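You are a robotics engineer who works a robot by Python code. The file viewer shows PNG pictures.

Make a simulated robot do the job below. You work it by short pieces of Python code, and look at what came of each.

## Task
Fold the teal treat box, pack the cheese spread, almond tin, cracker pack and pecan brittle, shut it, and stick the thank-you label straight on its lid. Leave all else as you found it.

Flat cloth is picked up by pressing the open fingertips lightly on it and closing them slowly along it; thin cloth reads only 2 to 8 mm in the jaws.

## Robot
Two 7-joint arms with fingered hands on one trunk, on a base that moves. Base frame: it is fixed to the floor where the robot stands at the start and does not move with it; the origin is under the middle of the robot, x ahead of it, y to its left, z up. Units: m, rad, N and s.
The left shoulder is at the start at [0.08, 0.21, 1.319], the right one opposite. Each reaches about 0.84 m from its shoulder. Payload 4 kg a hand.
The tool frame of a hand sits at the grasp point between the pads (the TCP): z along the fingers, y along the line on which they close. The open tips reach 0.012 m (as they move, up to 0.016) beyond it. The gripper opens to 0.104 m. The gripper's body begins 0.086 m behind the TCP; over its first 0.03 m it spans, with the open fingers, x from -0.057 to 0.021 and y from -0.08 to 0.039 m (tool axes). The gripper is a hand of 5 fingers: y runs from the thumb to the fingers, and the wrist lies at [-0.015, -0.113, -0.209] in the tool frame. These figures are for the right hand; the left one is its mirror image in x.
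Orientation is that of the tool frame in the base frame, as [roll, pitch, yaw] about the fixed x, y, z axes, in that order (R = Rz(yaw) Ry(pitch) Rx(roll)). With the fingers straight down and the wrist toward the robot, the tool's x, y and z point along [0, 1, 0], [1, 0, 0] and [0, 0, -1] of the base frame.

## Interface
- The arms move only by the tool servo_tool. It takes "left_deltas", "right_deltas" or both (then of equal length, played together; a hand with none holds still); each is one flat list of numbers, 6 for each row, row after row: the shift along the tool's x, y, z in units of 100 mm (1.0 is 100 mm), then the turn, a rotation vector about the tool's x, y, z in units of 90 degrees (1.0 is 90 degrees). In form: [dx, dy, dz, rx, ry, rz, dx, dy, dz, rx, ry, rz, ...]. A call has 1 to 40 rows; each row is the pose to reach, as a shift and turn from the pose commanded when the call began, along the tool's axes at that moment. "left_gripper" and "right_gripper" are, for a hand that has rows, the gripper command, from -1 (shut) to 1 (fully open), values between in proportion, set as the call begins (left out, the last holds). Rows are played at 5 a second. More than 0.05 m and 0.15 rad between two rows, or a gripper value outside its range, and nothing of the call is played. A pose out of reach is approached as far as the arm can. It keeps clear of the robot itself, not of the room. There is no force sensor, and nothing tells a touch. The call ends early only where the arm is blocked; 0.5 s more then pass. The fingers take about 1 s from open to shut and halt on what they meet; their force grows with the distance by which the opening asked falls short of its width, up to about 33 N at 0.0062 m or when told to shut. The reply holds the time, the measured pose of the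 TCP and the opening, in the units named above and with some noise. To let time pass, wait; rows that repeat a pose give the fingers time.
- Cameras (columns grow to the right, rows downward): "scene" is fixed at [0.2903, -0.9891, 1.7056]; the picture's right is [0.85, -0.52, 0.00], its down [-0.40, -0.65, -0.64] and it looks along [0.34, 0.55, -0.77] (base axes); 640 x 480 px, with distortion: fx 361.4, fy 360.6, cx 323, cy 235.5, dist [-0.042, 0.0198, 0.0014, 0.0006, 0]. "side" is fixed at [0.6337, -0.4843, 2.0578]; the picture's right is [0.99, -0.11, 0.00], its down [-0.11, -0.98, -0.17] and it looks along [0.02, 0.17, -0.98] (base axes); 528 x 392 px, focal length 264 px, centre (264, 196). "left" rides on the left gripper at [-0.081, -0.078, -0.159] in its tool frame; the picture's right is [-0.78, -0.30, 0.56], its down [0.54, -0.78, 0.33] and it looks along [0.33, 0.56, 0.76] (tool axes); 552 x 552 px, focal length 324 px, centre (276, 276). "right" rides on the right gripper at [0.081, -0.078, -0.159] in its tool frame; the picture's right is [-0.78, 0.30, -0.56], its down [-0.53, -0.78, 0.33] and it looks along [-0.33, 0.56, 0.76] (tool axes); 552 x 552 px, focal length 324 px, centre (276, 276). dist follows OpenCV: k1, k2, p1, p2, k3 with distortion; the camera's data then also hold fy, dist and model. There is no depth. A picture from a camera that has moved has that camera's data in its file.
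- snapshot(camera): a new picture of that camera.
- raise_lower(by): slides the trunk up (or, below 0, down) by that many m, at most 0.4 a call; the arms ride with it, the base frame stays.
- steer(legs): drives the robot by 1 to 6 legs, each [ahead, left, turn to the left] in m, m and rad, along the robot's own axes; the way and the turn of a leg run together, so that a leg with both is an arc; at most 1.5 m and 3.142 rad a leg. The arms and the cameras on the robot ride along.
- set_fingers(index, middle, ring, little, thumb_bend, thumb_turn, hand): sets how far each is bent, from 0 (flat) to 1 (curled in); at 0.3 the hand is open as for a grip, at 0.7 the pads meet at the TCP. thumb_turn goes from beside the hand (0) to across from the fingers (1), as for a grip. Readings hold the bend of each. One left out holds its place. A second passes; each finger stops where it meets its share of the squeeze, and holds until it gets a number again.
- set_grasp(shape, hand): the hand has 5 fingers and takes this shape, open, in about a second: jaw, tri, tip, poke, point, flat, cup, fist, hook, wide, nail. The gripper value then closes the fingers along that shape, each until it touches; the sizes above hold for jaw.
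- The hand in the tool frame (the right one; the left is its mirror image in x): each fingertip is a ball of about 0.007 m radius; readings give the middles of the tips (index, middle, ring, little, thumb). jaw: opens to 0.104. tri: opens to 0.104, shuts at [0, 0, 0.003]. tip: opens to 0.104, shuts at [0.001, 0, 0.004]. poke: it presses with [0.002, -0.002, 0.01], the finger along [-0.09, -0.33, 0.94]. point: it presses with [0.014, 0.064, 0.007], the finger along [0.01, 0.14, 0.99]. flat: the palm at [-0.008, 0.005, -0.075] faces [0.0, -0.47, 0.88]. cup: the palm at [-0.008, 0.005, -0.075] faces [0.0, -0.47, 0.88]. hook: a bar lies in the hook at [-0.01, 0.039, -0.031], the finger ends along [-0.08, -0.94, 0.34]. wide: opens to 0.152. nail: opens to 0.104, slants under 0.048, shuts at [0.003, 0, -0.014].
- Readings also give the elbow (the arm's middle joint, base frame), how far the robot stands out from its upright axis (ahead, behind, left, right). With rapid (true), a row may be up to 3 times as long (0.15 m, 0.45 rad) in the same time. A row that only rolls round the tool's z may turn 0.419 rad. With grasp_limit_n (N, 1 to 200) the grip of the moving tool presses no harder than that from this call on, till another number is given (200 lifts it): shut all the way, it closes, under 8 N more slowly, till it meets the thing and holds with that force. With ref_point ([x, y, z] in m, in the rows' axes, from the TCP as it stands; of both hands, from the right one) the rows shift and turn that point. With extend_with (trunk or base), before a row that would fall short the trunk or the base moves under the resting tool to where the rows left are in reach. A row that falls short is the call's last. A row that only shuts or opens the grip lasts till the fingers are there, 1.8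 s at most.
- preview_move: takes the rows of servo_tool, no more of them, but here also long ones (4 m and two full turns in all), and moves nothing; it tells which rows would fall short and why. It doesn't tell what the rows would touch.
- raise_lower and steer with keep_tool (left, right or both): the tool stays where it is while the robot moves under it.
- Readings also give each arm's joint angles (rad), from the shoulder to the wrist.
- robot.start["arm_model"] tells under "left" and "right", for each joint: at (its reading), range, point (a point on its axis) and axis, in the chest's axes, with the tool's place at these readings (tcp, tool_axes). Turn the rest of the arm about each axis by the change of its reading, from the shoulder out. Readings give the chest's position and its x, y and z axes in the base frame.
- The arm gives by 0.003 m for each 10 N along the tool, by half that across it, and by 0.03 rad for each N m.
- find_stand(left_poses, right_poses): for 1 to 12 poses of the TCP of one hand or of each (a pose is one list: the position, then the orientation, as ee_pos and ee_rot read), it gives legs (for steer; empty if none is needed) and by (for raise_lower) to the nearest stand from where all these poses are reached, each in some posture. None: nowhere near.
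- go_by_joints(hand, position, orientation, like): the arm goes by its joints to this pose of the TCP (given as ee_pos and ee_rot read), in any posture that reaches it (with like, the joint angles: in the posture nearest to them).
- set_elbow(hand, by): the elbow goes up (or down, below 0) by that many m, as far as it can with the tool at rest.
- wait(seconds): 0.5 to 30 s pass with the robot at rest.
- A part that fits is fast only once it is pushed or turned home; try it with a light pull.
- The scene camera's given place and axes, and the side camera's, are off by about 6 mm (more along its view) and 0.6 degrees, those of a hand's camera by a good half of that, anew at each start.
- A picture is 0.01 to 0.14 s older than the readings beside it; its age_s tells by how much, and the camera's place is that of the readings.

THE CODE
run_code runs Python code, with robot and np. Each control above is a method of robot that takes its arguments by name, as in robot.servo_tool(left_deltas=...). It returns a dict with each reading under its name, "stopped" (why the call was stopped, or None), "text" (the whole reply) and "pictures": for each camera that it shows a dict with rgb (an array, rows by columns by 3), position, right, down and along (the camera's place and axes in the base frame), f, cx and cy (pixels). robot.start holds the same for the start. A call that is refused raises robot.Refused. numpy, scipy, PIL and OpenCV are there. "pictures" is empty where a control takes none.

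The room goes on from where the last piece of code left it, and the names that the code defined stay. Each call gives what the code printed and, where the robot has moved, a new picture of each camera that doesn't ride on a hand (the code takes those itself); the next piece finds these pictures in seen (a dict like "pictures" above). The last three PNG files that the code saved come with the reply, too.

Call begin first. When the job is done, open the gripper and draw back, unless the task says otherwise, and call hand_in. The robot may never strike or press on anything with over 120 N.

Request:
begin()

```text
The code runs in /workdir/runs/start0.
time_s: 0.0
left_ee_pos: [0.5678, 0.0649, 1.0354]
left_ee_rot: [-3.141, 0.0, 1.571]
left_finger_gap: 0.1036
left_shape: jaw
left_bend: [0.3, 0.3, 0.3, 0.3, 0.3, 0.97]
left_fingertips: [[-0.0064, 0.0579, 0.0033], [0.0113, 0.059, 0.0041], [0.0279, 0.0606, -0.0003], [0.0426, 0.058, -0.0187], [0.0, -0.0585, 0.0022]]
left_joint angles: [-0.253, 0.614, -0.115, 1.553, -0.152, -1.553, 0.321]
left_elbow: [0.2324, 0.1738, 1.0668]
right_ee_pos: [0.3529, -0.3459, 1.0718]
right_ee_rot: [-3.14, 0.0, 1.57]
right_finger_gap: 0.1035
right_shape: jaw
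right_bend: [0.3, 0.3, 0.3, 0.3, 0.3, 0.97]
right_fingertips: [[0.0061, 0.0575, 0.0032], [-0.0116, 0.0604, 0.0033], [-0.0277, 0.0592, 0.0005], [-0.0429, 0.0571, -0.0192], [0.0001, -0.059, 0.0027]]
right_joint angles: [0.525, 0.279, 0.255, 2.26, 0.414, -2.012, -0.508]
right_elbow: [0.1384, -0.2388, 1.0283]
trunk travel left (down, up): [-0.694, 0.146]
robot x, y, heading: [0.001, 0.0021, -0.003]
stands out: [0.644, 0.27, 0.288, 0.408]
chest position: [0.0019, -0.0007, 1.3195]
chest axes: [[1.0, 0.0, -0.0022], [0.0, 1.0, 0.0007], [0.0022, -0.0007, 1.0]]
at 0 s; pictures: scene, side
```

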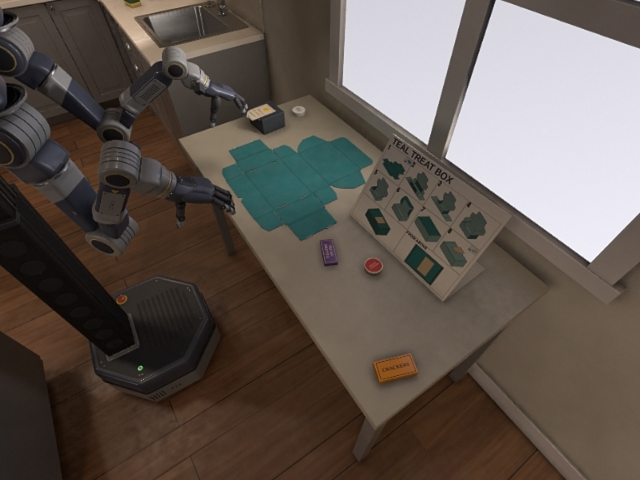

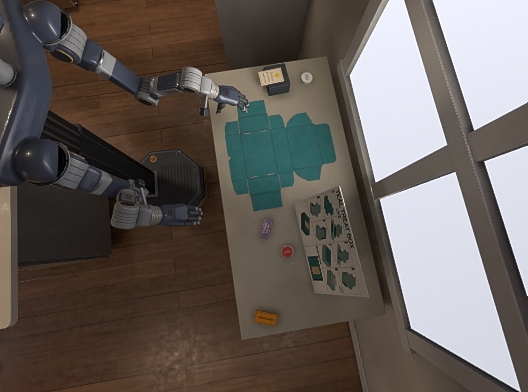

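```python
import numpy as np, cv2
from PIL import Image
print(robot.start.keys())
print(robot.start['arm_model'])
def save(im,name,scale=1,crop=None):
    a=im['rgb'] if isinstance(im,dict) else im
    if crop: a=a[crop[1]:crop[3],crop[0]:crop[2]]
    if scale!=1: a=cv2.resize(a,None,fx=scale,fy=scale,interpolation=cv2.INTER_CUBIC)
    Image.fromarray(a).save(name)
P=robot.start['pictures']
print({k:{kk:vv for kk,vv in v.items() if kk!='rgb'} for k,v in P.items()})
save(P['scene'],'a.png',4,(200,80,530,320))
l=robot.snapshot(camera='left'); r=robot.snapshot(camera='right')
print(l['text'])
save(l['pictures']['left'],'l.png',2); save(r['pictures']['right'],'r.png',2)
```

```text
dict_keys(['stopped', 'text', 'time_s', 'left_ee_pos', 'left_ee_rot', 'left_finger_gap', 'left_shape', 'left_bend', 'left_fingertips', 'left_joint angles', 'left_elbow', 'right_ee_pos', 'right_ee_rot', 'right_finger_gap', 'right_shape', 'right_bend', 'right_fingertips', 'right_joint angles', 'right_elbow', 'trunk travel left (down, up)', 'robot x, y, heading', 'stands out', 'chest position', 'chest axes', 'pictures', 'arm_model'])
{'left': {'at': [-0.25237, 0.61383, -0.11449, 1.55334, -0.15219, -1.55334, 0.32149], 'range': [[-1.8675, 1.8675], [-1.15192, 2.16421], [-2.56563, 2.56563], [0.03491, 2.56563], [-2.86234, 2.86234], [-2.00713, 2.00713], [-3.00197, 3.00197]], 'point': [[0.0769, 0.2109, 0.0701], [0.0771, 0.2109, 0.0001], [0.1274, 0.1979, -0.0733], [0.2298, 0.1738, -0.2562], [0.2924, 0.1463, -0.1859], [0.4488, 0.0819, -0.0717], [0.4911, 0.0819, -0.1275]], 'axis': [[-0.0022, 0.0007, 1.0], [-0.2498, -0.9683, 0.0001], [-0.5595, 0.1444, 0.8161], [-0.3384, -0.9387, -0.0659], [-0.7662, 0.3155, -0.5598], [-0.2516, -0.9489, -0.1904], [-0.6045, 0.0005, 0.7966]], 'slides': [False, False, False, False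, False, False, False], 'tcp': [0.5629, 0.0668, -0.2806], 'tool_axes': [[0.0, 1.0, -0.0006], [1.0, 0.0, 0.0034], [0.0034, -0.0006, -1.0]]}, 'right': {'at': [0.52534, 0.27873, 0.25412, 2.2602, 0.41329, -2.01254, -0.50807], 'range': [[-1.8675, 1.8675], [-1.15192, 2.16421], [-2.56563, 2.56563], [0.03491, 2.56563], [-2.86234, 2.86234], [-2.00713, 2.00713], [-3.00197, 3.00197]], 'point': [[0.0769, -0.2091, 0.0704], [0.0771, -0.2091, 0.0004], [0.0987, -0.2216, -0.0861], [0.1356, -0.237, -0.2932], [0.1588, -0.2684, -0.2032], [0.2345, -0.358, -0.0363], [0.2768, -0.3581, -0.0921]], 'axis': [[0.0022, -0.0007, -1.0], [-0.5014, -0.8652, -0.0005], [0.2402, -0.1386, -0.9608], [-0.6942, -0.7163, -0.0702], [0.3707, -0.4395, 0.8182], [-0.388, -0.8737, -0.2935], [0.6044, -0.0007, -0.7967]], 'slides': [False, False, False, False, False, False, False], 'tcp': [0.3486, -0.3432, -0.2452], 'tool_axes': [[0.0004, 1.0, -0.0006], [1.0, -0.0004, 0.0032], [0.0032, -0.0006, -1.0]]}}
{'scene': {'position': array([ 0.2903, -0.9891,  1.7056]), 'right': array([ 0.8531, -0.5217,  0.    ]), 'down': array([-0.3994, -0.6531, -0.6433]), 'along': array([ 0.3356,  0.5488, -0.7656]), 'f': 361.4, 'cx': 323.0, 'cy': 235.5, 'fy': 360.6, 'dist': array([-0.042 ,  0.0198,  0.0014,  0.0006,  0.    ]), 'model': 'radial', 'age_s': 0.075}, 'right': {'position': array([ 0.2744, -0.2627,  1.2301]), 'right': array([ 0.2985, -0.7765,  0.5549]), 'down': array([-0.7779, -0.5348, -0.3299]), 'along': array([ 0.5529, -0.3332, -0.7637]), 'f': 324.5, 'cx': 276.0, 'cy': 276.0, 'age_s': 0.081}, 'left': {'position': array([ 0.49  , -0.0168,  1.1938]), 'right': array([-0.2961, -0.7757, -0.5572]), 'down': array([-0.7771,  0.5349, -0.3317]), 'along': array([ 0.5553,  0.3348, -0.7613]), 'f': 324.5, 'cx': 276.0, 'cy': 276.0, 'age_s': 0.073},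 'side': {'position': array([ 0.6337, -0.4843,  2.0578]), 'right': array([ 0.994 , -0.1098,  0.    ]), 'down': array([-0.1081, -0.9787, -0.1743]), 'along': array([ 0.0191,  0.1732, -0.9847]), 'f': 264.2, 'cx': 264.0, 'cy': 196.0, 'age_s': 0.088}}
taken
at 0 s; pictures: a.png, l.png, r.png
```

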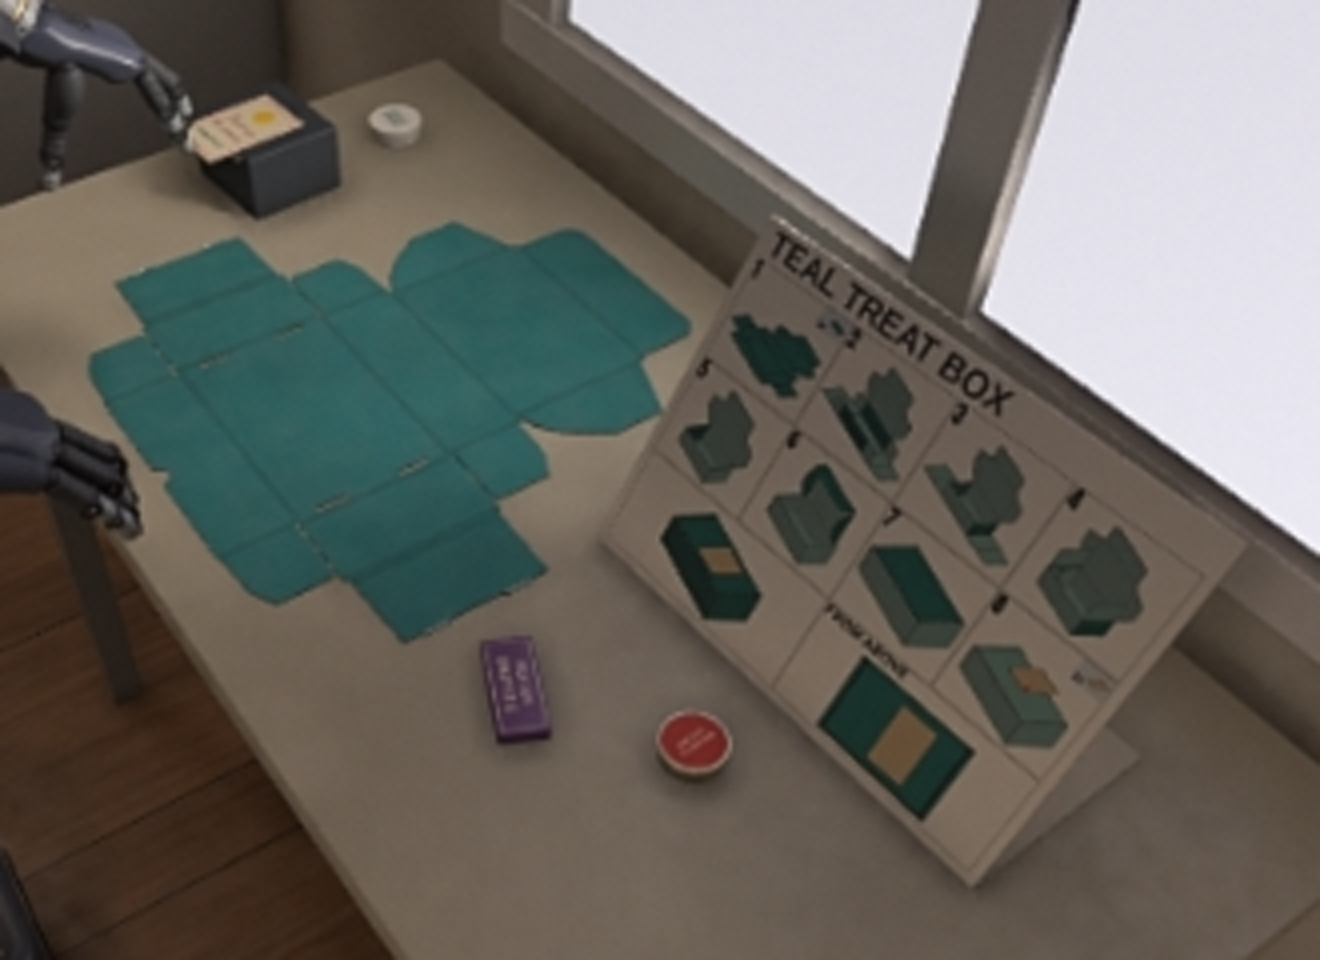

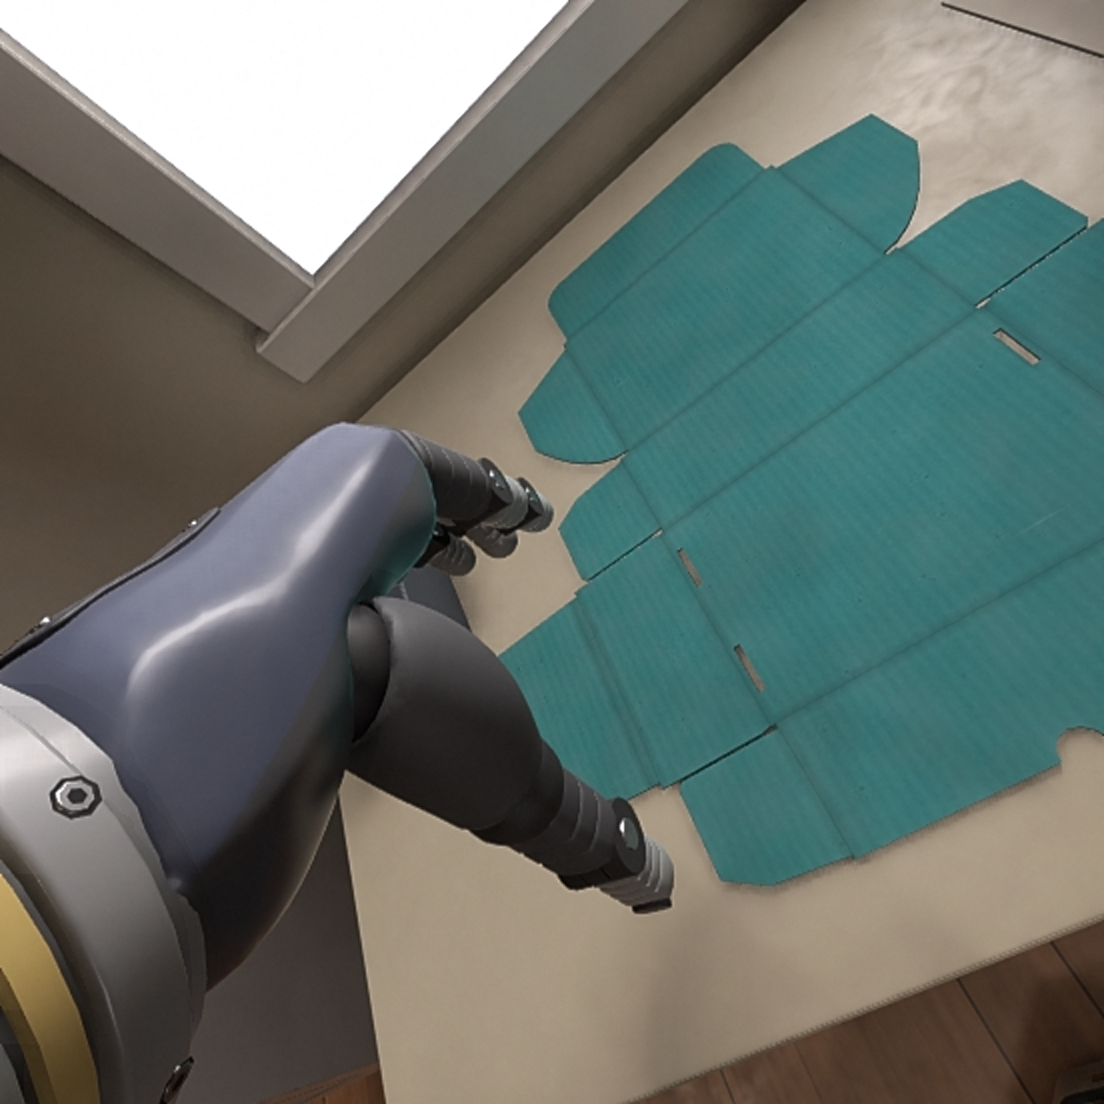

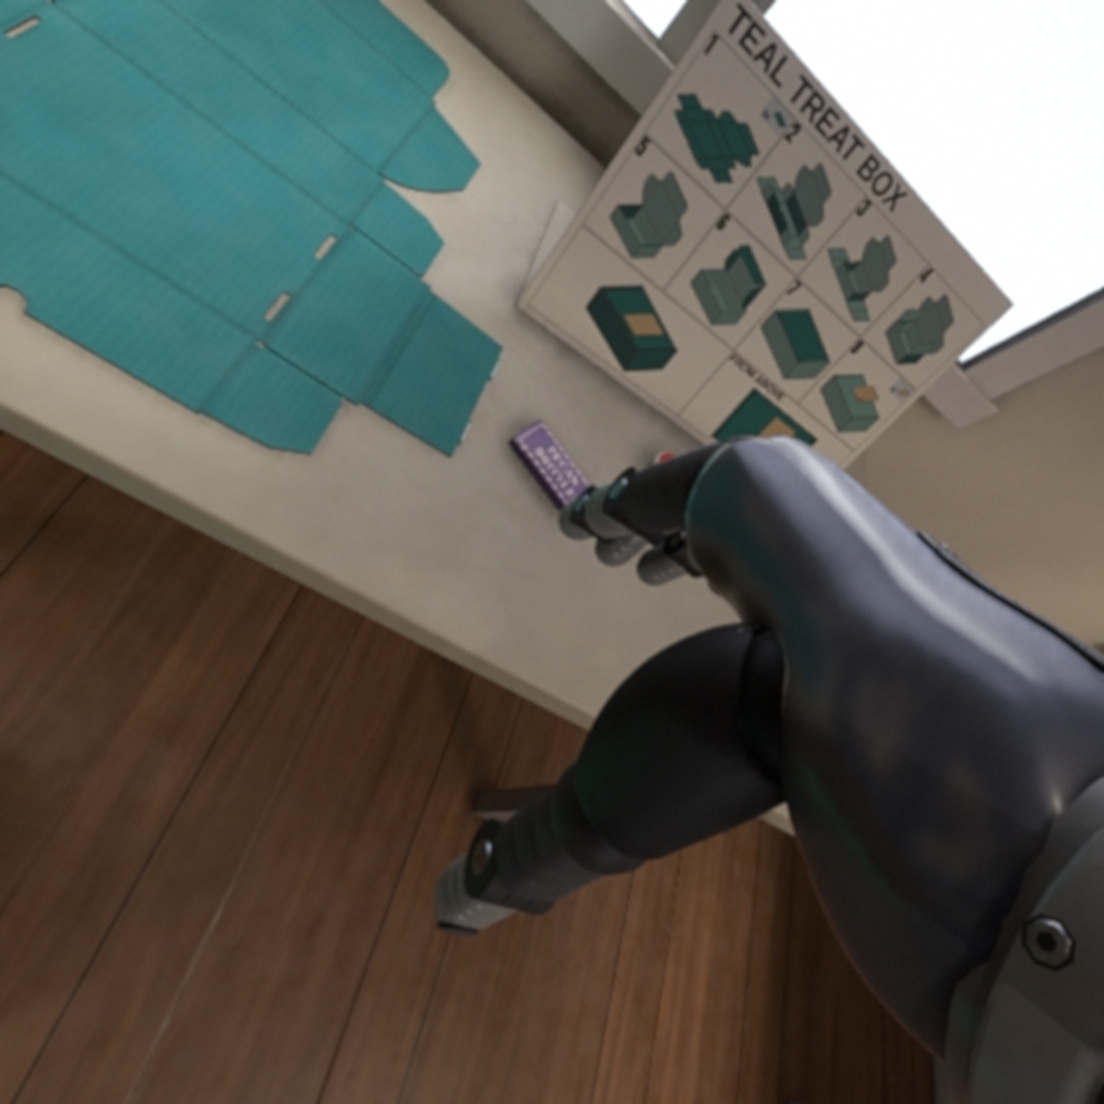

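```python
import time
from scipy.spatial.transform import Rotation as Rot, Slerp
np.set_printoptions(precision=4,suppress=True,linewidth=160)
def ray(c,u,v):
    fx=c['f']; fy=c.get('fy',fx)
    if 'dist' in c:
        K=np.array([[fx,0,c['cx']],[0,fy,c['cy']],[0,0,1.]])
        x,y=cv2.undistortPoints(np.array([[[u,v]]],float),K,np.array(c['dist']))[0,0]
    else: x=(u-c['cx'])/fx; y=(v-c['cy'])/fy
    d=np.array(c['right'])*x+np.array(c['down'])*y+np.array(c['along'])
    return np.array(c['position']),d/np.linalg.norm(d)
def onz(c,u,v,z):
    o,d=ray(c,u,v); return o+d*(z-o[2])/d[2]
def proj(c,p):
    p=np.atleast_2d(np.array(p,float))-np.array(c['position'])
    x=p@np.array(c['right']);y=p@np.array(c['down']);z=p@np.array(c['along'])
    x=x/z;y=y/z
    if 'dist' in c:
        k1,k2,p1,p2,k3=c['dist']; r2=x*x+y*y; s=1+k1*r2+k2*r2**2+k3*r2**3
        x,y=x*s+2*p1*x*y+p2*(r2+2*x*x), y*s+p1*(r2+2*y*y)+2*p2*x*y
    return np.stack([x*c['f']+c['cx'],y*c.get('fy',c['f'])+c['cy']],-1)
def tri(obs):
    A=np.zeros((3,3));b=np.zeros(3);R=[]
    for c,u,v in obs:
        o,d=ray(c,u,v);M=np.eye(3)-np.outer(d,d);A+=M;b+=M@o;R.append((o,M))
    p=np.linalg.solve(A,b)
    return p,[round(float(np.linalg.norm(M@(p-o))),4) for o,M in R]
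L0=l['pictures']['left'];R0=r['pictures']['right'];S0=P['scene'];D0=P['side']
def h(c,u,v,s=2): return (c,(u+.5)/s-.5,(v+.5)/s-.5)
print(tri([h(L0,1017,346),h(R0,325,247),(S0,200+413/4,80+465/4)]))
print(tri([h(L0,690,567),h(R0,22,27),(S0,200+290/4,80+329/4)]))
print(tri([h(L0,871,114),h(R0,481,164),(S0,200+662/4,80+412/4)]))
print(tri([h(L0,888,252),h(R0,381,178),(S0,200+519/4,80+420/4)]))
print(tri([h(L0,1060,762),h(R0,2,286),(S0,200+151/4,80+468/4)]))
save(P['side'],'a.png',4,(190,40,400,350))
```

```text
(array([ 0.7101, -0.1596,  0.8079]), [0.0036, 0.0056, 0.009])
(array([0.6991, 0.0654, 0.8104]), [0.0044, 0.0071, 0.0107])
(array([ 0.9463, -0.2129,  0.8043]), [0.0047, 0.0016, 0.0063])
(array([ 0.8269, -0.1535,  0.8034]), [0.0037, 0.0037, 0.0073])
(array([ 0.5121, -0.0485,  0.8152]), [0.0031, 0.0078, 0.0062])
at 0 s; pictures: a.png
```

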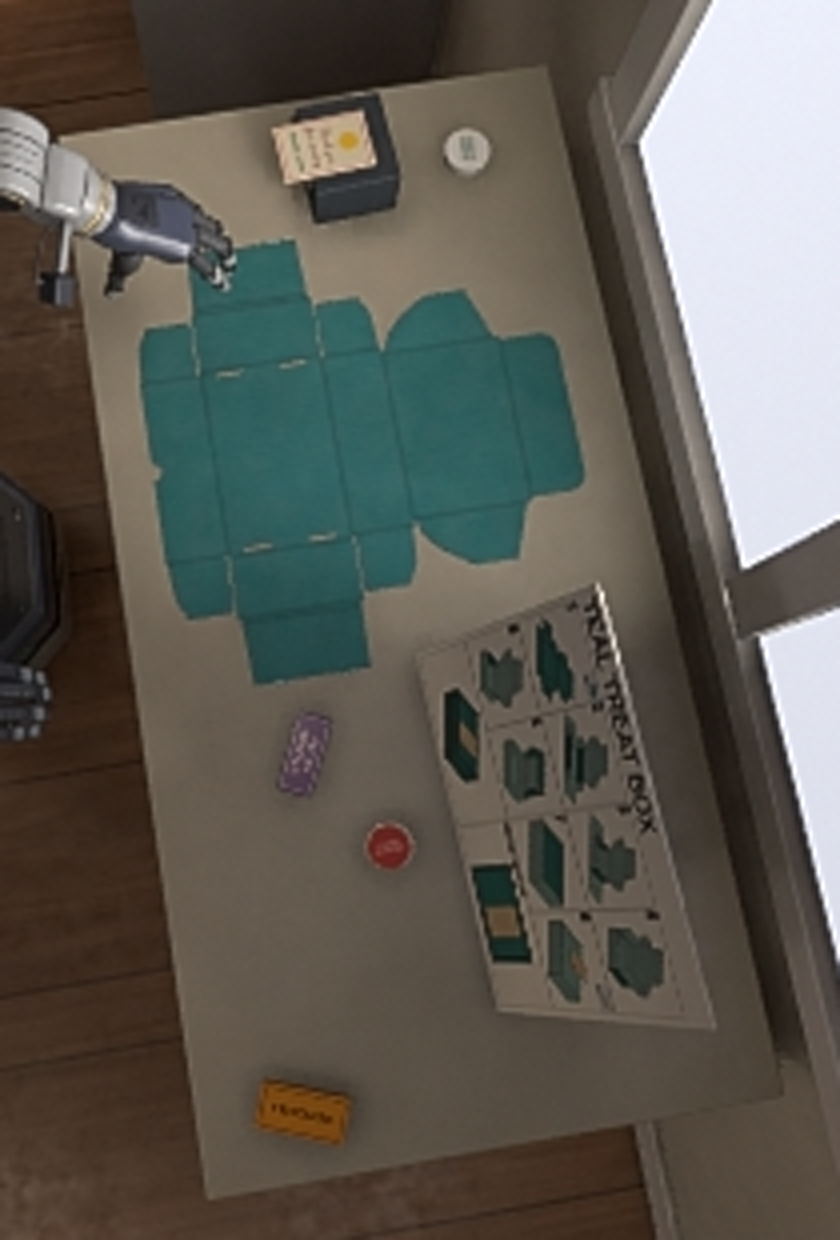

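```python
ST=dict(robot.start)
def upd(res):
    for k,v in res.items():
        if k not in('pictures','text'): ST[k]=v
    return res
def meas(hand): return np.array(ST[hand+'_ee_pos'],float), Rot.from_euler('xyz',ST[hand+'_ee_rot']).as_matrix()
CMD={hd:meas(hd) for hd in('left','right')}
def sync(*hands):
    for hd in hands or ('left','right'): CMD[hd]=meas(hd)
RD=np.array([[0,1,0],[1,0,0],[0,0,-1.]]).T
def Rx(a): return Rot.from_euler('x',a,degrees=True).as_matrix()
def Ry(a): return Rot.from_euler('y',a,degrees=True).as_matrix()
def Rz(a): return Rot.from_euler('z',a,degrees=True).as_matrix()
def rows_of(hand,poses,base=None):
    p0,R0_=base or CMD[hand]; out=[]
    for p,R in poses:
        out+=list(R0_.T@(np.array(p)-p0)*10)+list(Rot.from_matrix(R0_.T@R).as_rotvec()/(np.pi/2))
    return [float(x) for x in out]
def interp(a,b,n):
    s=Slerp([0,1],Rot.from_matrix([a[1],b[1]]))
    return [(a[0]+(np.array(b[0])-a[0])*t,s(t).as_matrix()) for t in np.arange(1,n+1)/n]
def nsteps(a,b,v,w):
    return max(1,int(np.ceil(max(np.linalg.norm(np.array(b[0])-a[0])/v,Rot.from_matrix(a[1].T@b[1]).magnitude()/w)-1e-9)))
def path(hand,wps,v=0.03,w=0.12):
    cur=CMD[hand];out=[]
    for p,R in wps:
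        b=(np.array(p,float),cur[1] if R is None else R)
        out+=interp(cur,b,nsteps(cur,b,v,w));cur=b
    return out
def err(hand):
    p,R=meas(hand); return p-CMD[hand][0], np.degrees(Rot.from_matrix(R@CMD[hand][1].T).as_rotvec())
def play(left=None,right=None,lg=None,rg=None,quiet=False,**kw):
    seq={k:list(v) for k,v in (('left',left),('right',right)) if v}
    n=max(len(v) for v in seq.values())
    for k in seq: seq[k]+= [seq[k][-1]]*(n-len(seq[k]))
    res=None
    for i in range(0,n,40):
        a=dict(kw)
        for k,v in seq.items(): a[k+'_deltas']=rows_of(k,v[i:i+40])
        if i==0:
            if lg is not None: a['left_gripper']=lg
            if rg is not None: a['right_gripper']=rg
        res=upd(robot.servo_tool(**a))
        for k,v in seq.items(): CMD[k]=v[i:i+40][-1]
        if res['stopped']:
            print('STOPPED:',res['stopped']); print(res['text'][:600])
            for k in seq: print(k,'wanted',CMD[k][0],'at',meas(k)[0]); sync(k)
            return res
    if not quiet:
        for k in seq: 
            e=err(k); print(k,meas(k)[0],'err mm',np.round(e[0]*1000,1),'deg',np.round(e[1],1),'gap',ST[k+'_finger_gap'])
    return res
def go(hand,p,R=None,g=None,v=0.03,w=0.12,**kw):
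    return play(**{hand:path(hand,[(p,R)],v,w),hand[0]+'g':g},**kw)
def prev(hand,wps):
    r_=robot.preview_move(**{hand+'_deltas':rows_of(hand,[(np.array(p),R) for p,R in wps])}); print(r_['text']); return r_
def snap(cam):
    return upd(robot.snapshot(camera=cam))['pictures'][cam]
print(prev('right',[([0.62,-0.55,1.02],Ry(-20)@Rz(25)@RD)]).keys())
print(prev('left',[([0.55,-0.2,1.1],Ry(-15)@Rz(-70)@RD)]).keys())
```

```text
every row is in reach
right fingertips at the last pose, as now bent (base frame): [[0.667, -0.518, 1.036], [0.675, -0.533, 1.037], [0.681, -0.548, 1.044], [0.678, -0.563, 1.063], [0.57, -0.573, 1.001]]
dict_keys(['stopped', 'text', 'every row is in reach', 'right fingertips at the last pose, as now bent (base frame)', 'pictures'])
every row is in reach
left fingertips at the last pose, as now bent (base frame): [[0.563, -0.255, 1.102], [0.579, -0.25, 1.105], [0.594, -0.246, 1.114], [0.601, -0.238, 1.135], [0.53, -0.143, 1.094]]
dict_keys(['stopped', 'text', 'every row is in reach', 'left fingertips at the last pose, as now bent (base frame)', 'pictures'])
at 0 s; pictures: scene, side
```

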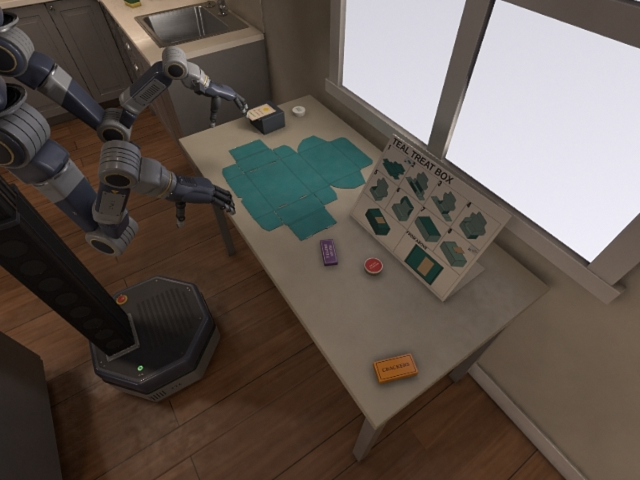

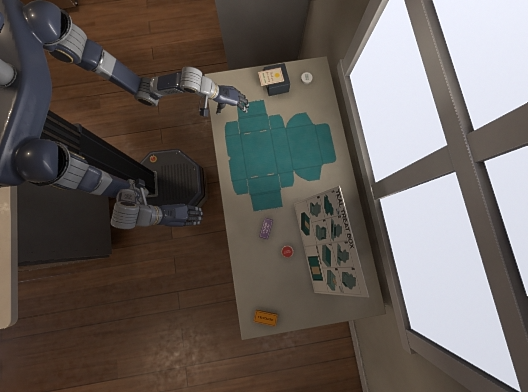

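```python
for a,b in [((400+0,0),0)]: pass
cs=[((775,215),(598,585)),((1247,547),(715,1028)),((975,885),(497,1010)),((600,545),(417,657))]
for s,d in cs: print(tri([(S0,200+s[0]/4,80+s[1]/4),(D0,190+d[0]/4,40+d[1]/4)]))
go('right',[0.60,-0.62,1.02],Rz(5)@Ry(-15)@RD)
R1=snap('right'); save(R1,'r.png',2)
```

```text
(array([ 0.9449, -0.3104,  1.0818]), [0.006, 0.006])
(array([ 0.9872, -0.7181,  1.0689]), [0.0049, 0.0049])
(array([ 0.837 , -0.7306,  0.8184]), [0.0053, 0.0053])
(array([ 0.7995, -0.3233,  0.8148]), [0.0039, 0.0039])
right [ 0.6004 -0.6176  1.0229] err mm [0.4 2.4 2.9] deg [0.1 0.1 0.1] gap 0.1038
at 3 s; pictures: scene, side, r.png
```

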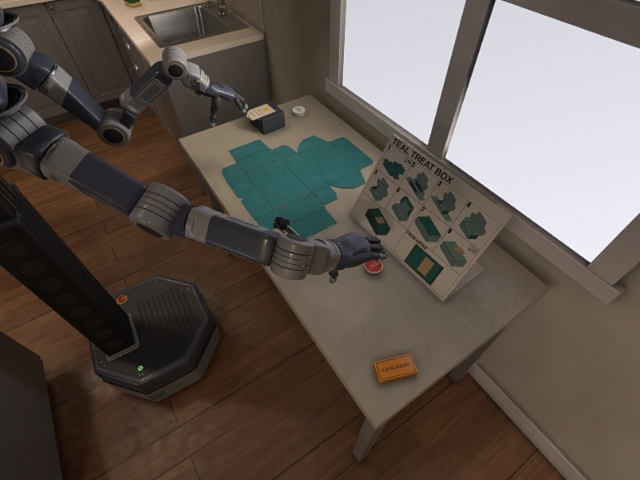

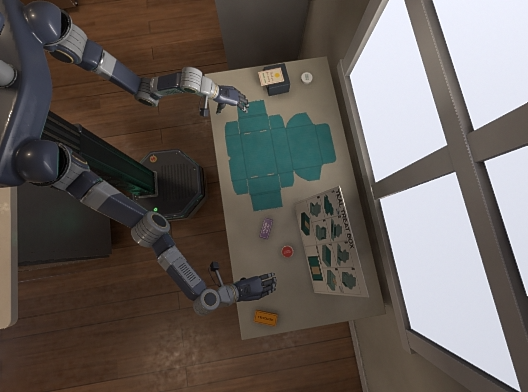

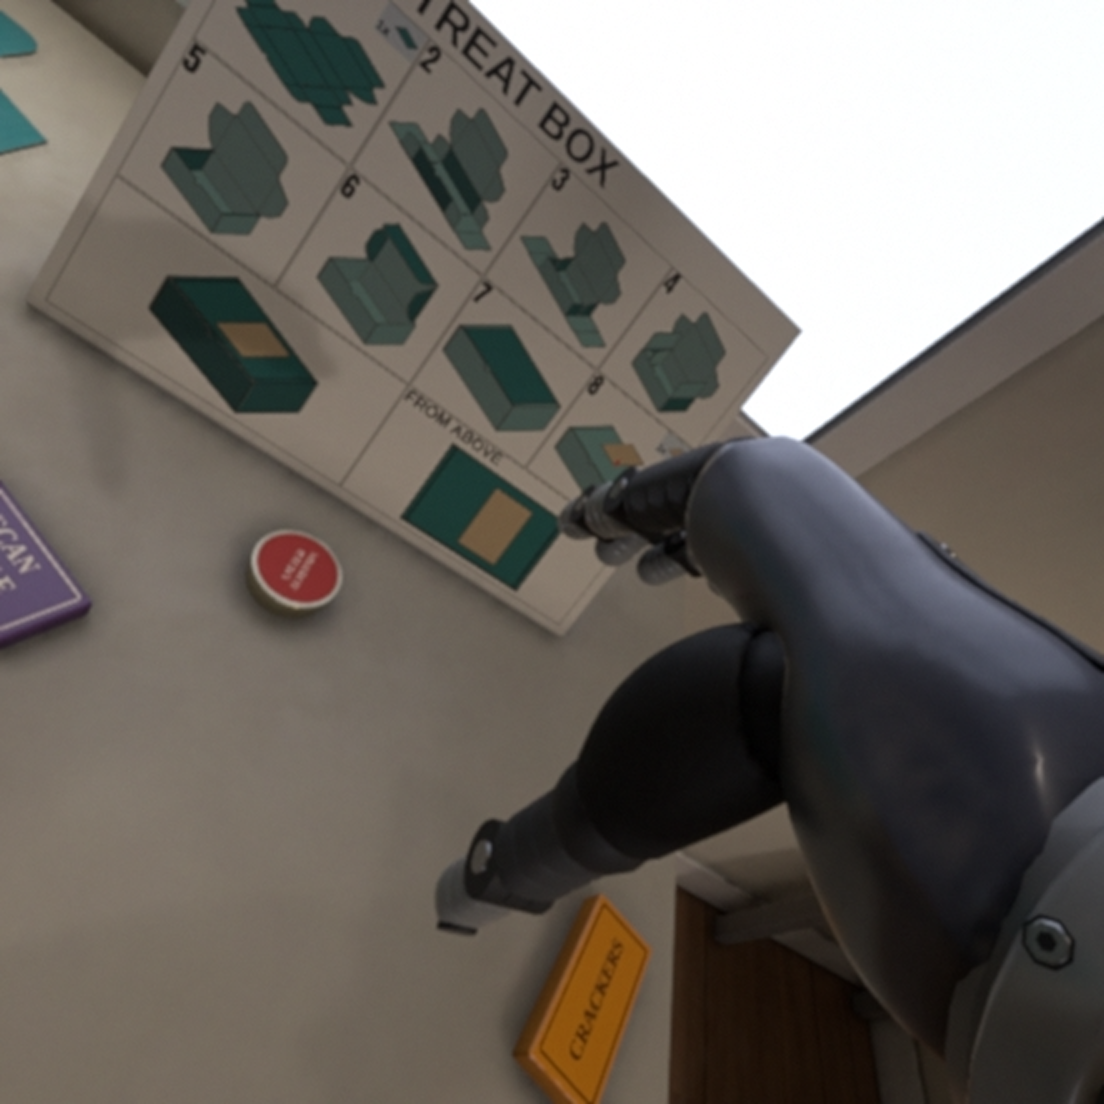

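```python
go('right',[0.40,-0.60,1.05],RD)
prev('left',[([0.66,-0.30,1.03],Rz(-55)@Ry(-25)@RD)])
```

```text
right [ 0.3994 -0.5978  1.0483] err mm [-0.6  2.2 -1.7] deg [ 0.2 -0.1 -0.3] gap 0.1038
left hand would fall short: row 1 (row 1: joint 4 at its end (1 is at the shoulder); short by 0.013 m and 0.035 rad; the last pose is in reach with the trunk moved by -0.05 m; with extend_with the robot looks for a place from which the rows are in reach)
left fingertips at the last pose, as now bent (base frame): [[0.684, -0.346, 1.053], [0.699, -0.338, 1.053], [0.713, -0.327, 1.057], [0.719, -0.31, 1.073], [0.628, -0.256, 1.005]]
at 6 s; pictures: scene, side
```

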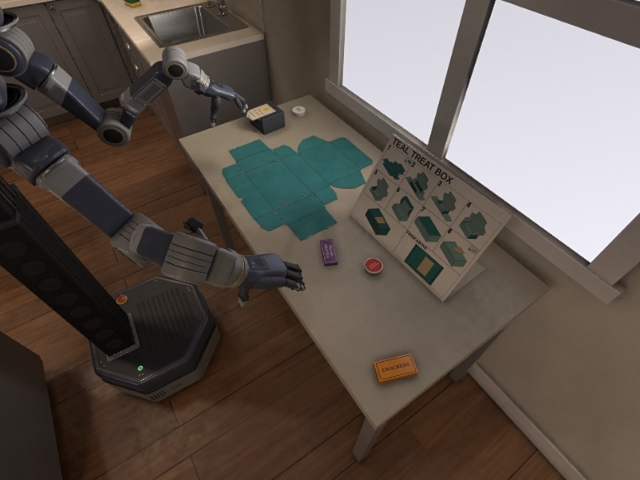

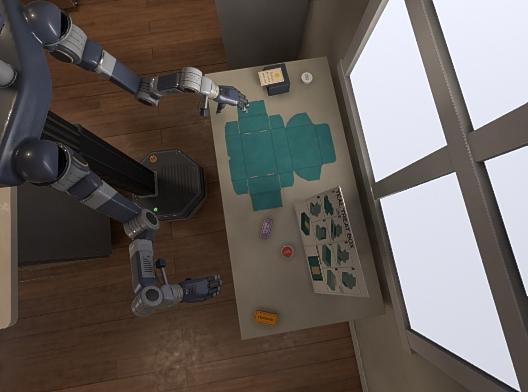

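```python
res=upd(robot.steer(legs=[[0.10,-0.05,0]])); print(res['text']); sync()
go('left',[0.70,-0.33,1.05],Rz(-50)@Ry(-20)@RD)
L1=snap('left'); save(L1,'l.png',2)
```

```text
time_s: 7.5
left_ee_pos: [0.6675, 0.0175, 1.036]
left_ee_rot: [-3.141, -0.001, 1.573]
left_finger_gap: 0.1036
left_shape: jaw
left_bend: [0.3, 0.3, 0.3, 0.3, 0.3, 0.97]
left_fingertips: [[-0.0064, 0.0579, 0.0033], [0.0113, 0.059, 0.0041], [0.0279, 0.0606, -0.0003], [0.0426, 0.058, -0.0187], [0.0, -0.0585, 0.0022]]
left_joint angles: [-0.251, 0.614, -0.113, 1.557, -0.152, -1.555, 0.319]
left_elbow: [0.3331, 0.124, 1.062]
right_ee_pos: [0.5002, -0.6457, 1.0499]
right_ee_rot: [3.136, -0.001, 1.569]
right_finger_gap: 0.1038
right_shape: jaw
right_bend: [0.3, 0.3, 0.3, 0.3, 0.3, 0.97]
right_fingertips: [[0.0061, 0.0575, 0.0032], [-0.0116, 0.0604, 0.0033], [-0.0277, 0.0592, 0.0005], [-0.0429, 0.0571, -0.0192], [0.0001, -0.059, 0.0027]]
right_joint angles: [0.946, 0.805, 0.262, 1.302, 0.41, -1.784, -1.004]
right_elbow: [0.3045, -0.419, 1.0964]
trunk travel left (down, up): [-0.694, 0.146]
robot x, y, heading: [0.1014, -0.0521, -0.004]
stands out: [0.644, 0.27, 0.286, 0.662]
chest position: [0.1041, -0.0507, 1.3194]
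chest axes: [[1.0, 0.0016, -0.0029], [-0.0016, 1.0, 0.0018], [0.0029, -0.0018, 1.0]]
left [ 0.701  -0.3273  1.0517] err mm [1.  2.7 1.7] deg [-0.  -0.  -0.4] gap 0.1036
at 11 s; pictures: scene, side, l.png
```

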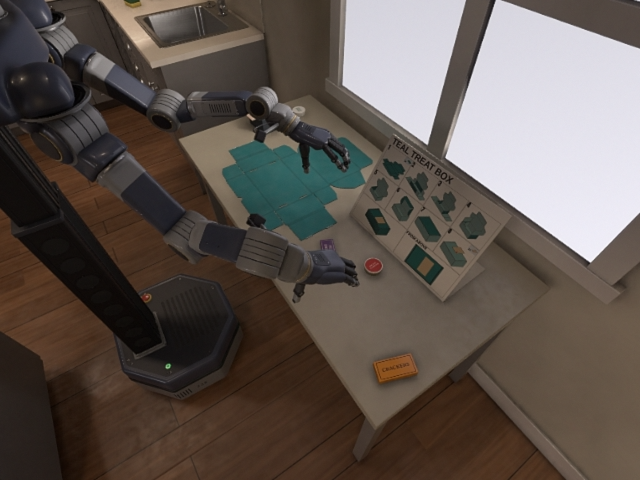

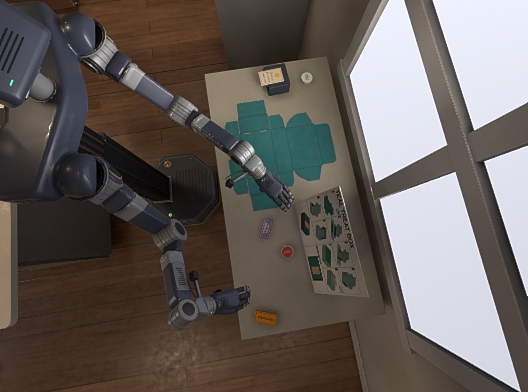

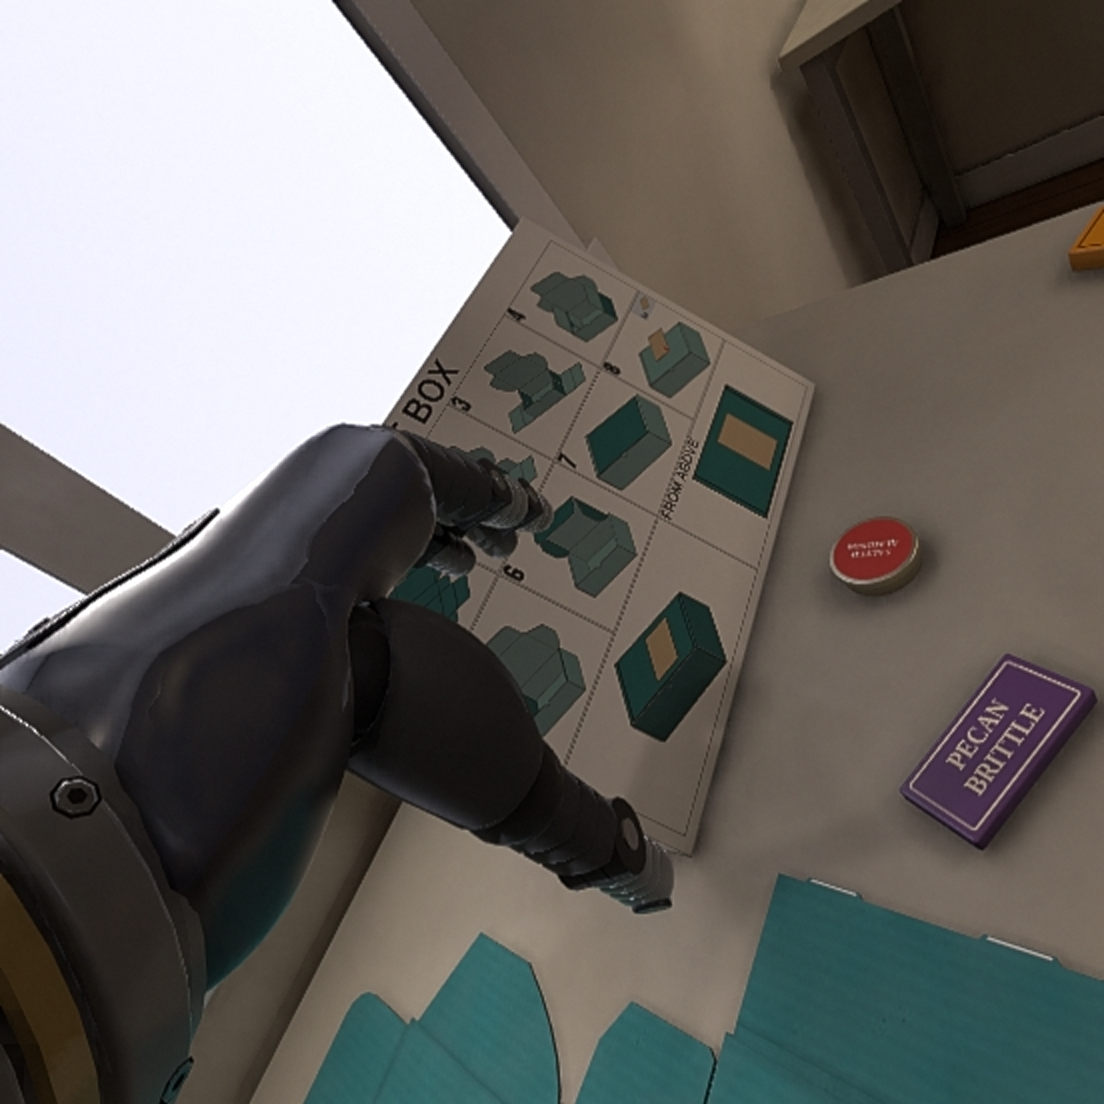

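```python
go('left',[0.74,-0.33,1.03],Rz(-22)@Ry(-20)@RD)
L2=snap('left'); save(L2,'l.png',2)
def rect(c,o,ex,ey,W,H,res=0.0005):
    uu,vv=np.meshgrid(np.arange(int(W/res))*res,np.arange(int(H/res))*res)
    pts=np.array(o)+uu[...,None]*np.array(ex)+vv[...,None]*np.array(ey)
    q=proj(c,pts.reshape(-1,3)).reshape(uu.shape+(2,)).astype(np.float32)
    return cv2.remap(c['rgb'],q[...,0],q[...,1],cv2.INTER_CUBIC)
a=np.array([0.9449,-0.3104,1.076]);b=np.array([0.9872,-0.7181,1.076]);c_=np.array([0.7995,-0.3233,0.812])
ex=(b-a)/np.linalg.norm(b-a);ey=(c_-a)/np.linalg.norm(c_-a)
im=rect(L2,a-0.02*ex-0.02*ey,ex,ey,0.46,0.35,0.00035)
save(np.clip(im*1.6,0,255).astype(np.uint8),'a.png')
for i in range(6):
    upd(robot.wait(seconds=0.5)); print(ST['left_ee_pos'],ST['left_ee_rot'],ST['right_ee_pos'])
```

```text
left [ 0.739  -0.3288  1.0305] err mm [-1.   1.2  0.5] deg [0.3 0.2 0. ] gap 0.1036
[0.7392, -0.329, 1.0307] [2.798, -0.004, 1.187] [0.4977, -0.6462, 1.0491]
[0.7392, -0.329, 1.0309] [2.798, -0.003, 1.186] [0.4977, -0.6461, 1.0492]
[0.7392, -0.329, 1.0309] [2.798, -0.003, 1.186] [0.4977, -0.6461, 1.0491]
[0.7392, -0.329, 1.0308] [2.798, -0.004, 1.187] [0.4977, -0.6461, 1.0492]
[0.7392, -0.329, 1.0309] [2.798, -0.003, 1.186] [0.4977, -0.6461, 1.0492]
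[0.7392, -0.329, 1.0309] [2.798, -0.004, 1.187] [0.4977, -0.6461, 1.0492]
at 16 s; pictures: scene, side, l.png, a.png
```

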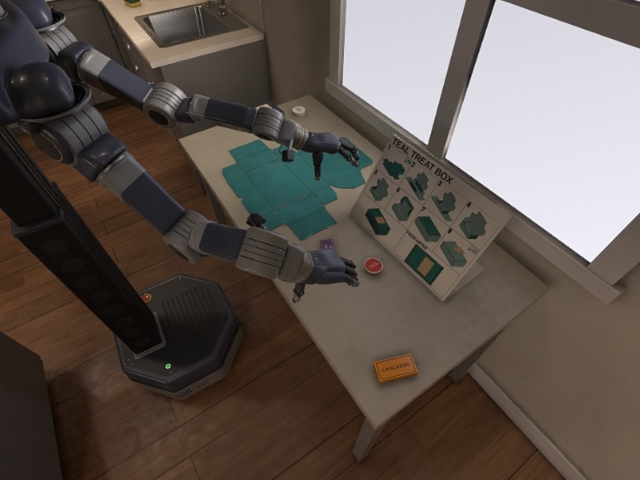

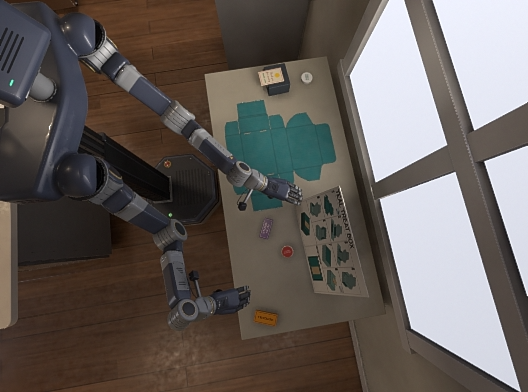

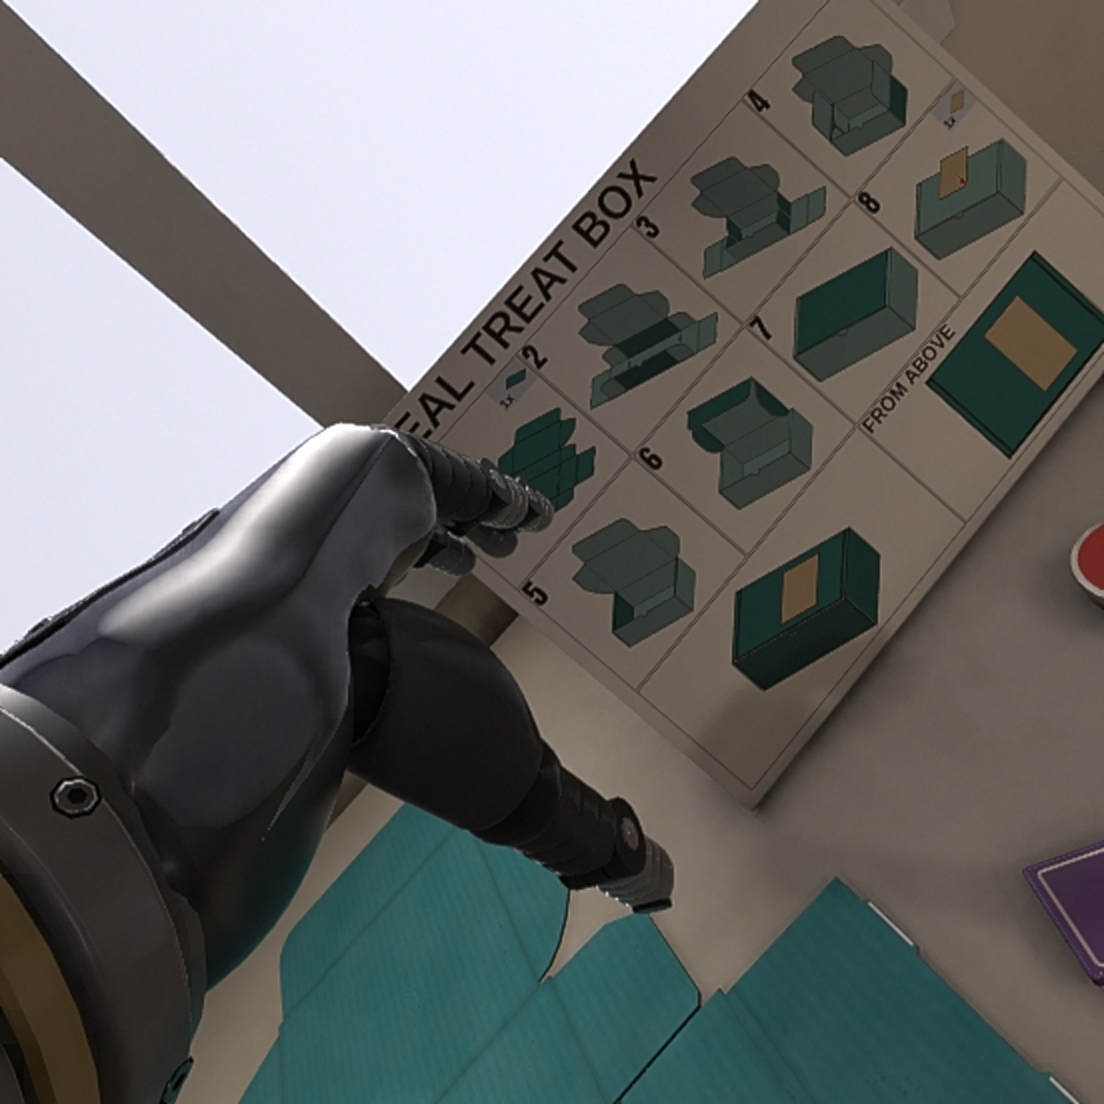

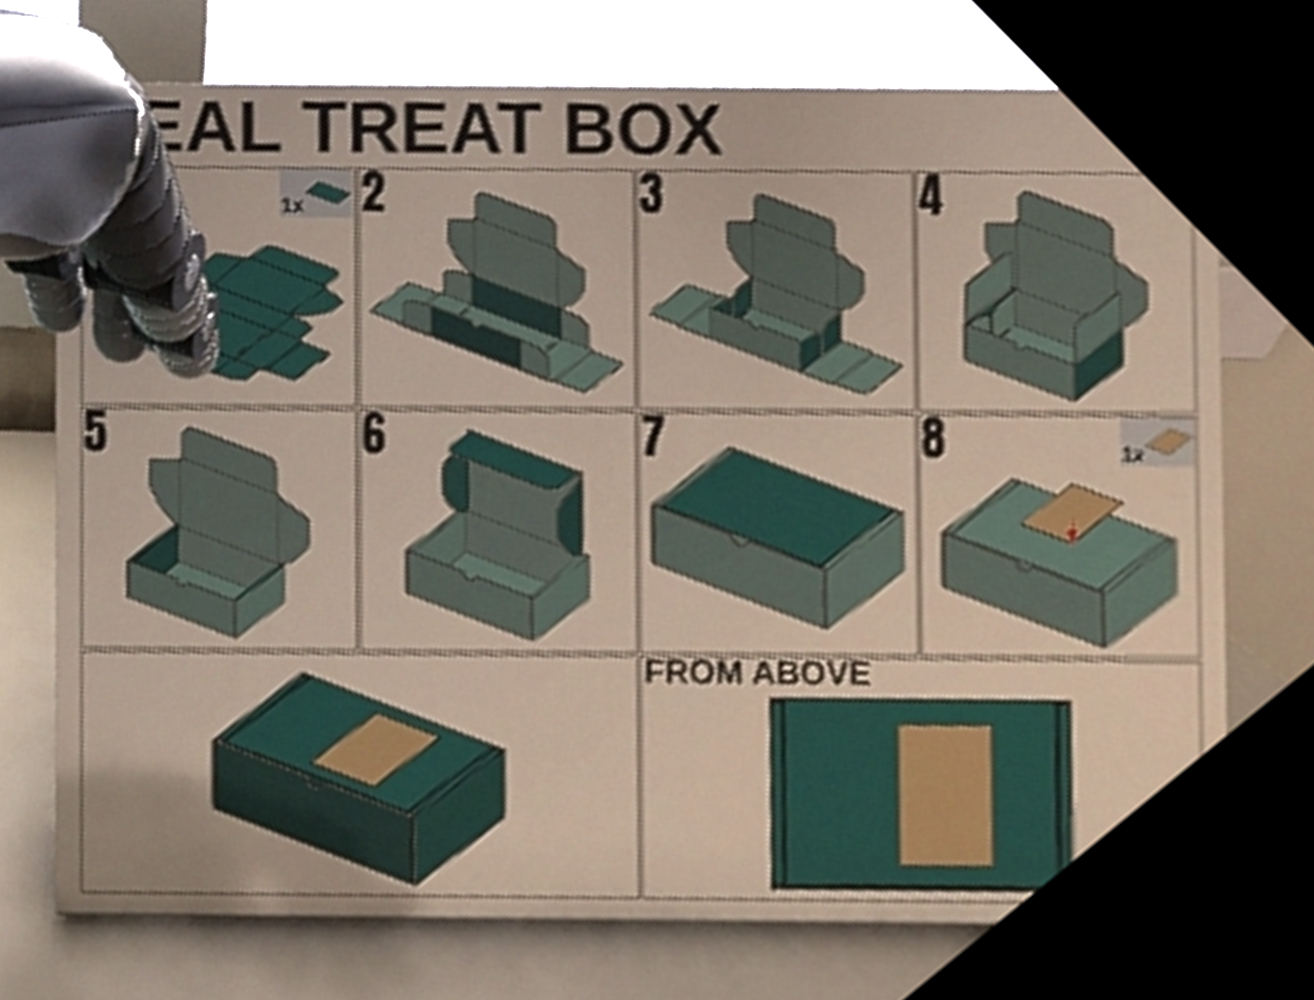

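```python
V={}
def view(name,hand,p,R):
    go(hand,p,R); upd(robot.wait(seconds=0.5)); c=snap(hand); c['cmd']=CMD[hand]; c['meas']=meas(hand); c['hand']=hand; V[name]=c; return c
view('A','left',[0.70,-0.02,1.02],Rz(-10)@RD)
view('B','left',[0.66,0.25,1.02],Rz(-15)@RD)
view('C','left',[0.70,0.42,1.02],Rz(10)@RD)
save(V['A'],'a.png',2);save(V['B'],'b.png',2);save(V['C'],'c.png',2)
```

```text
left [ 0.697  -0.0154  1.0217] err mm [-3.   4.6  1.7] deg [ 0.1  0.2 -0.1] gap 0.1036
left [0.6577 0.2508 1.0225] err mm [-2.3  0.8  2.5] deg [-0.   0.   0.1] gap 0.1036
left [0.7007 0.4203 1.0208] err mm [0.7 0.3 0.8] deg [0.1 0.2 0.2] gap 0.1036
at 26 s; pictures: scene, side, a.png, b.png, c.png
```

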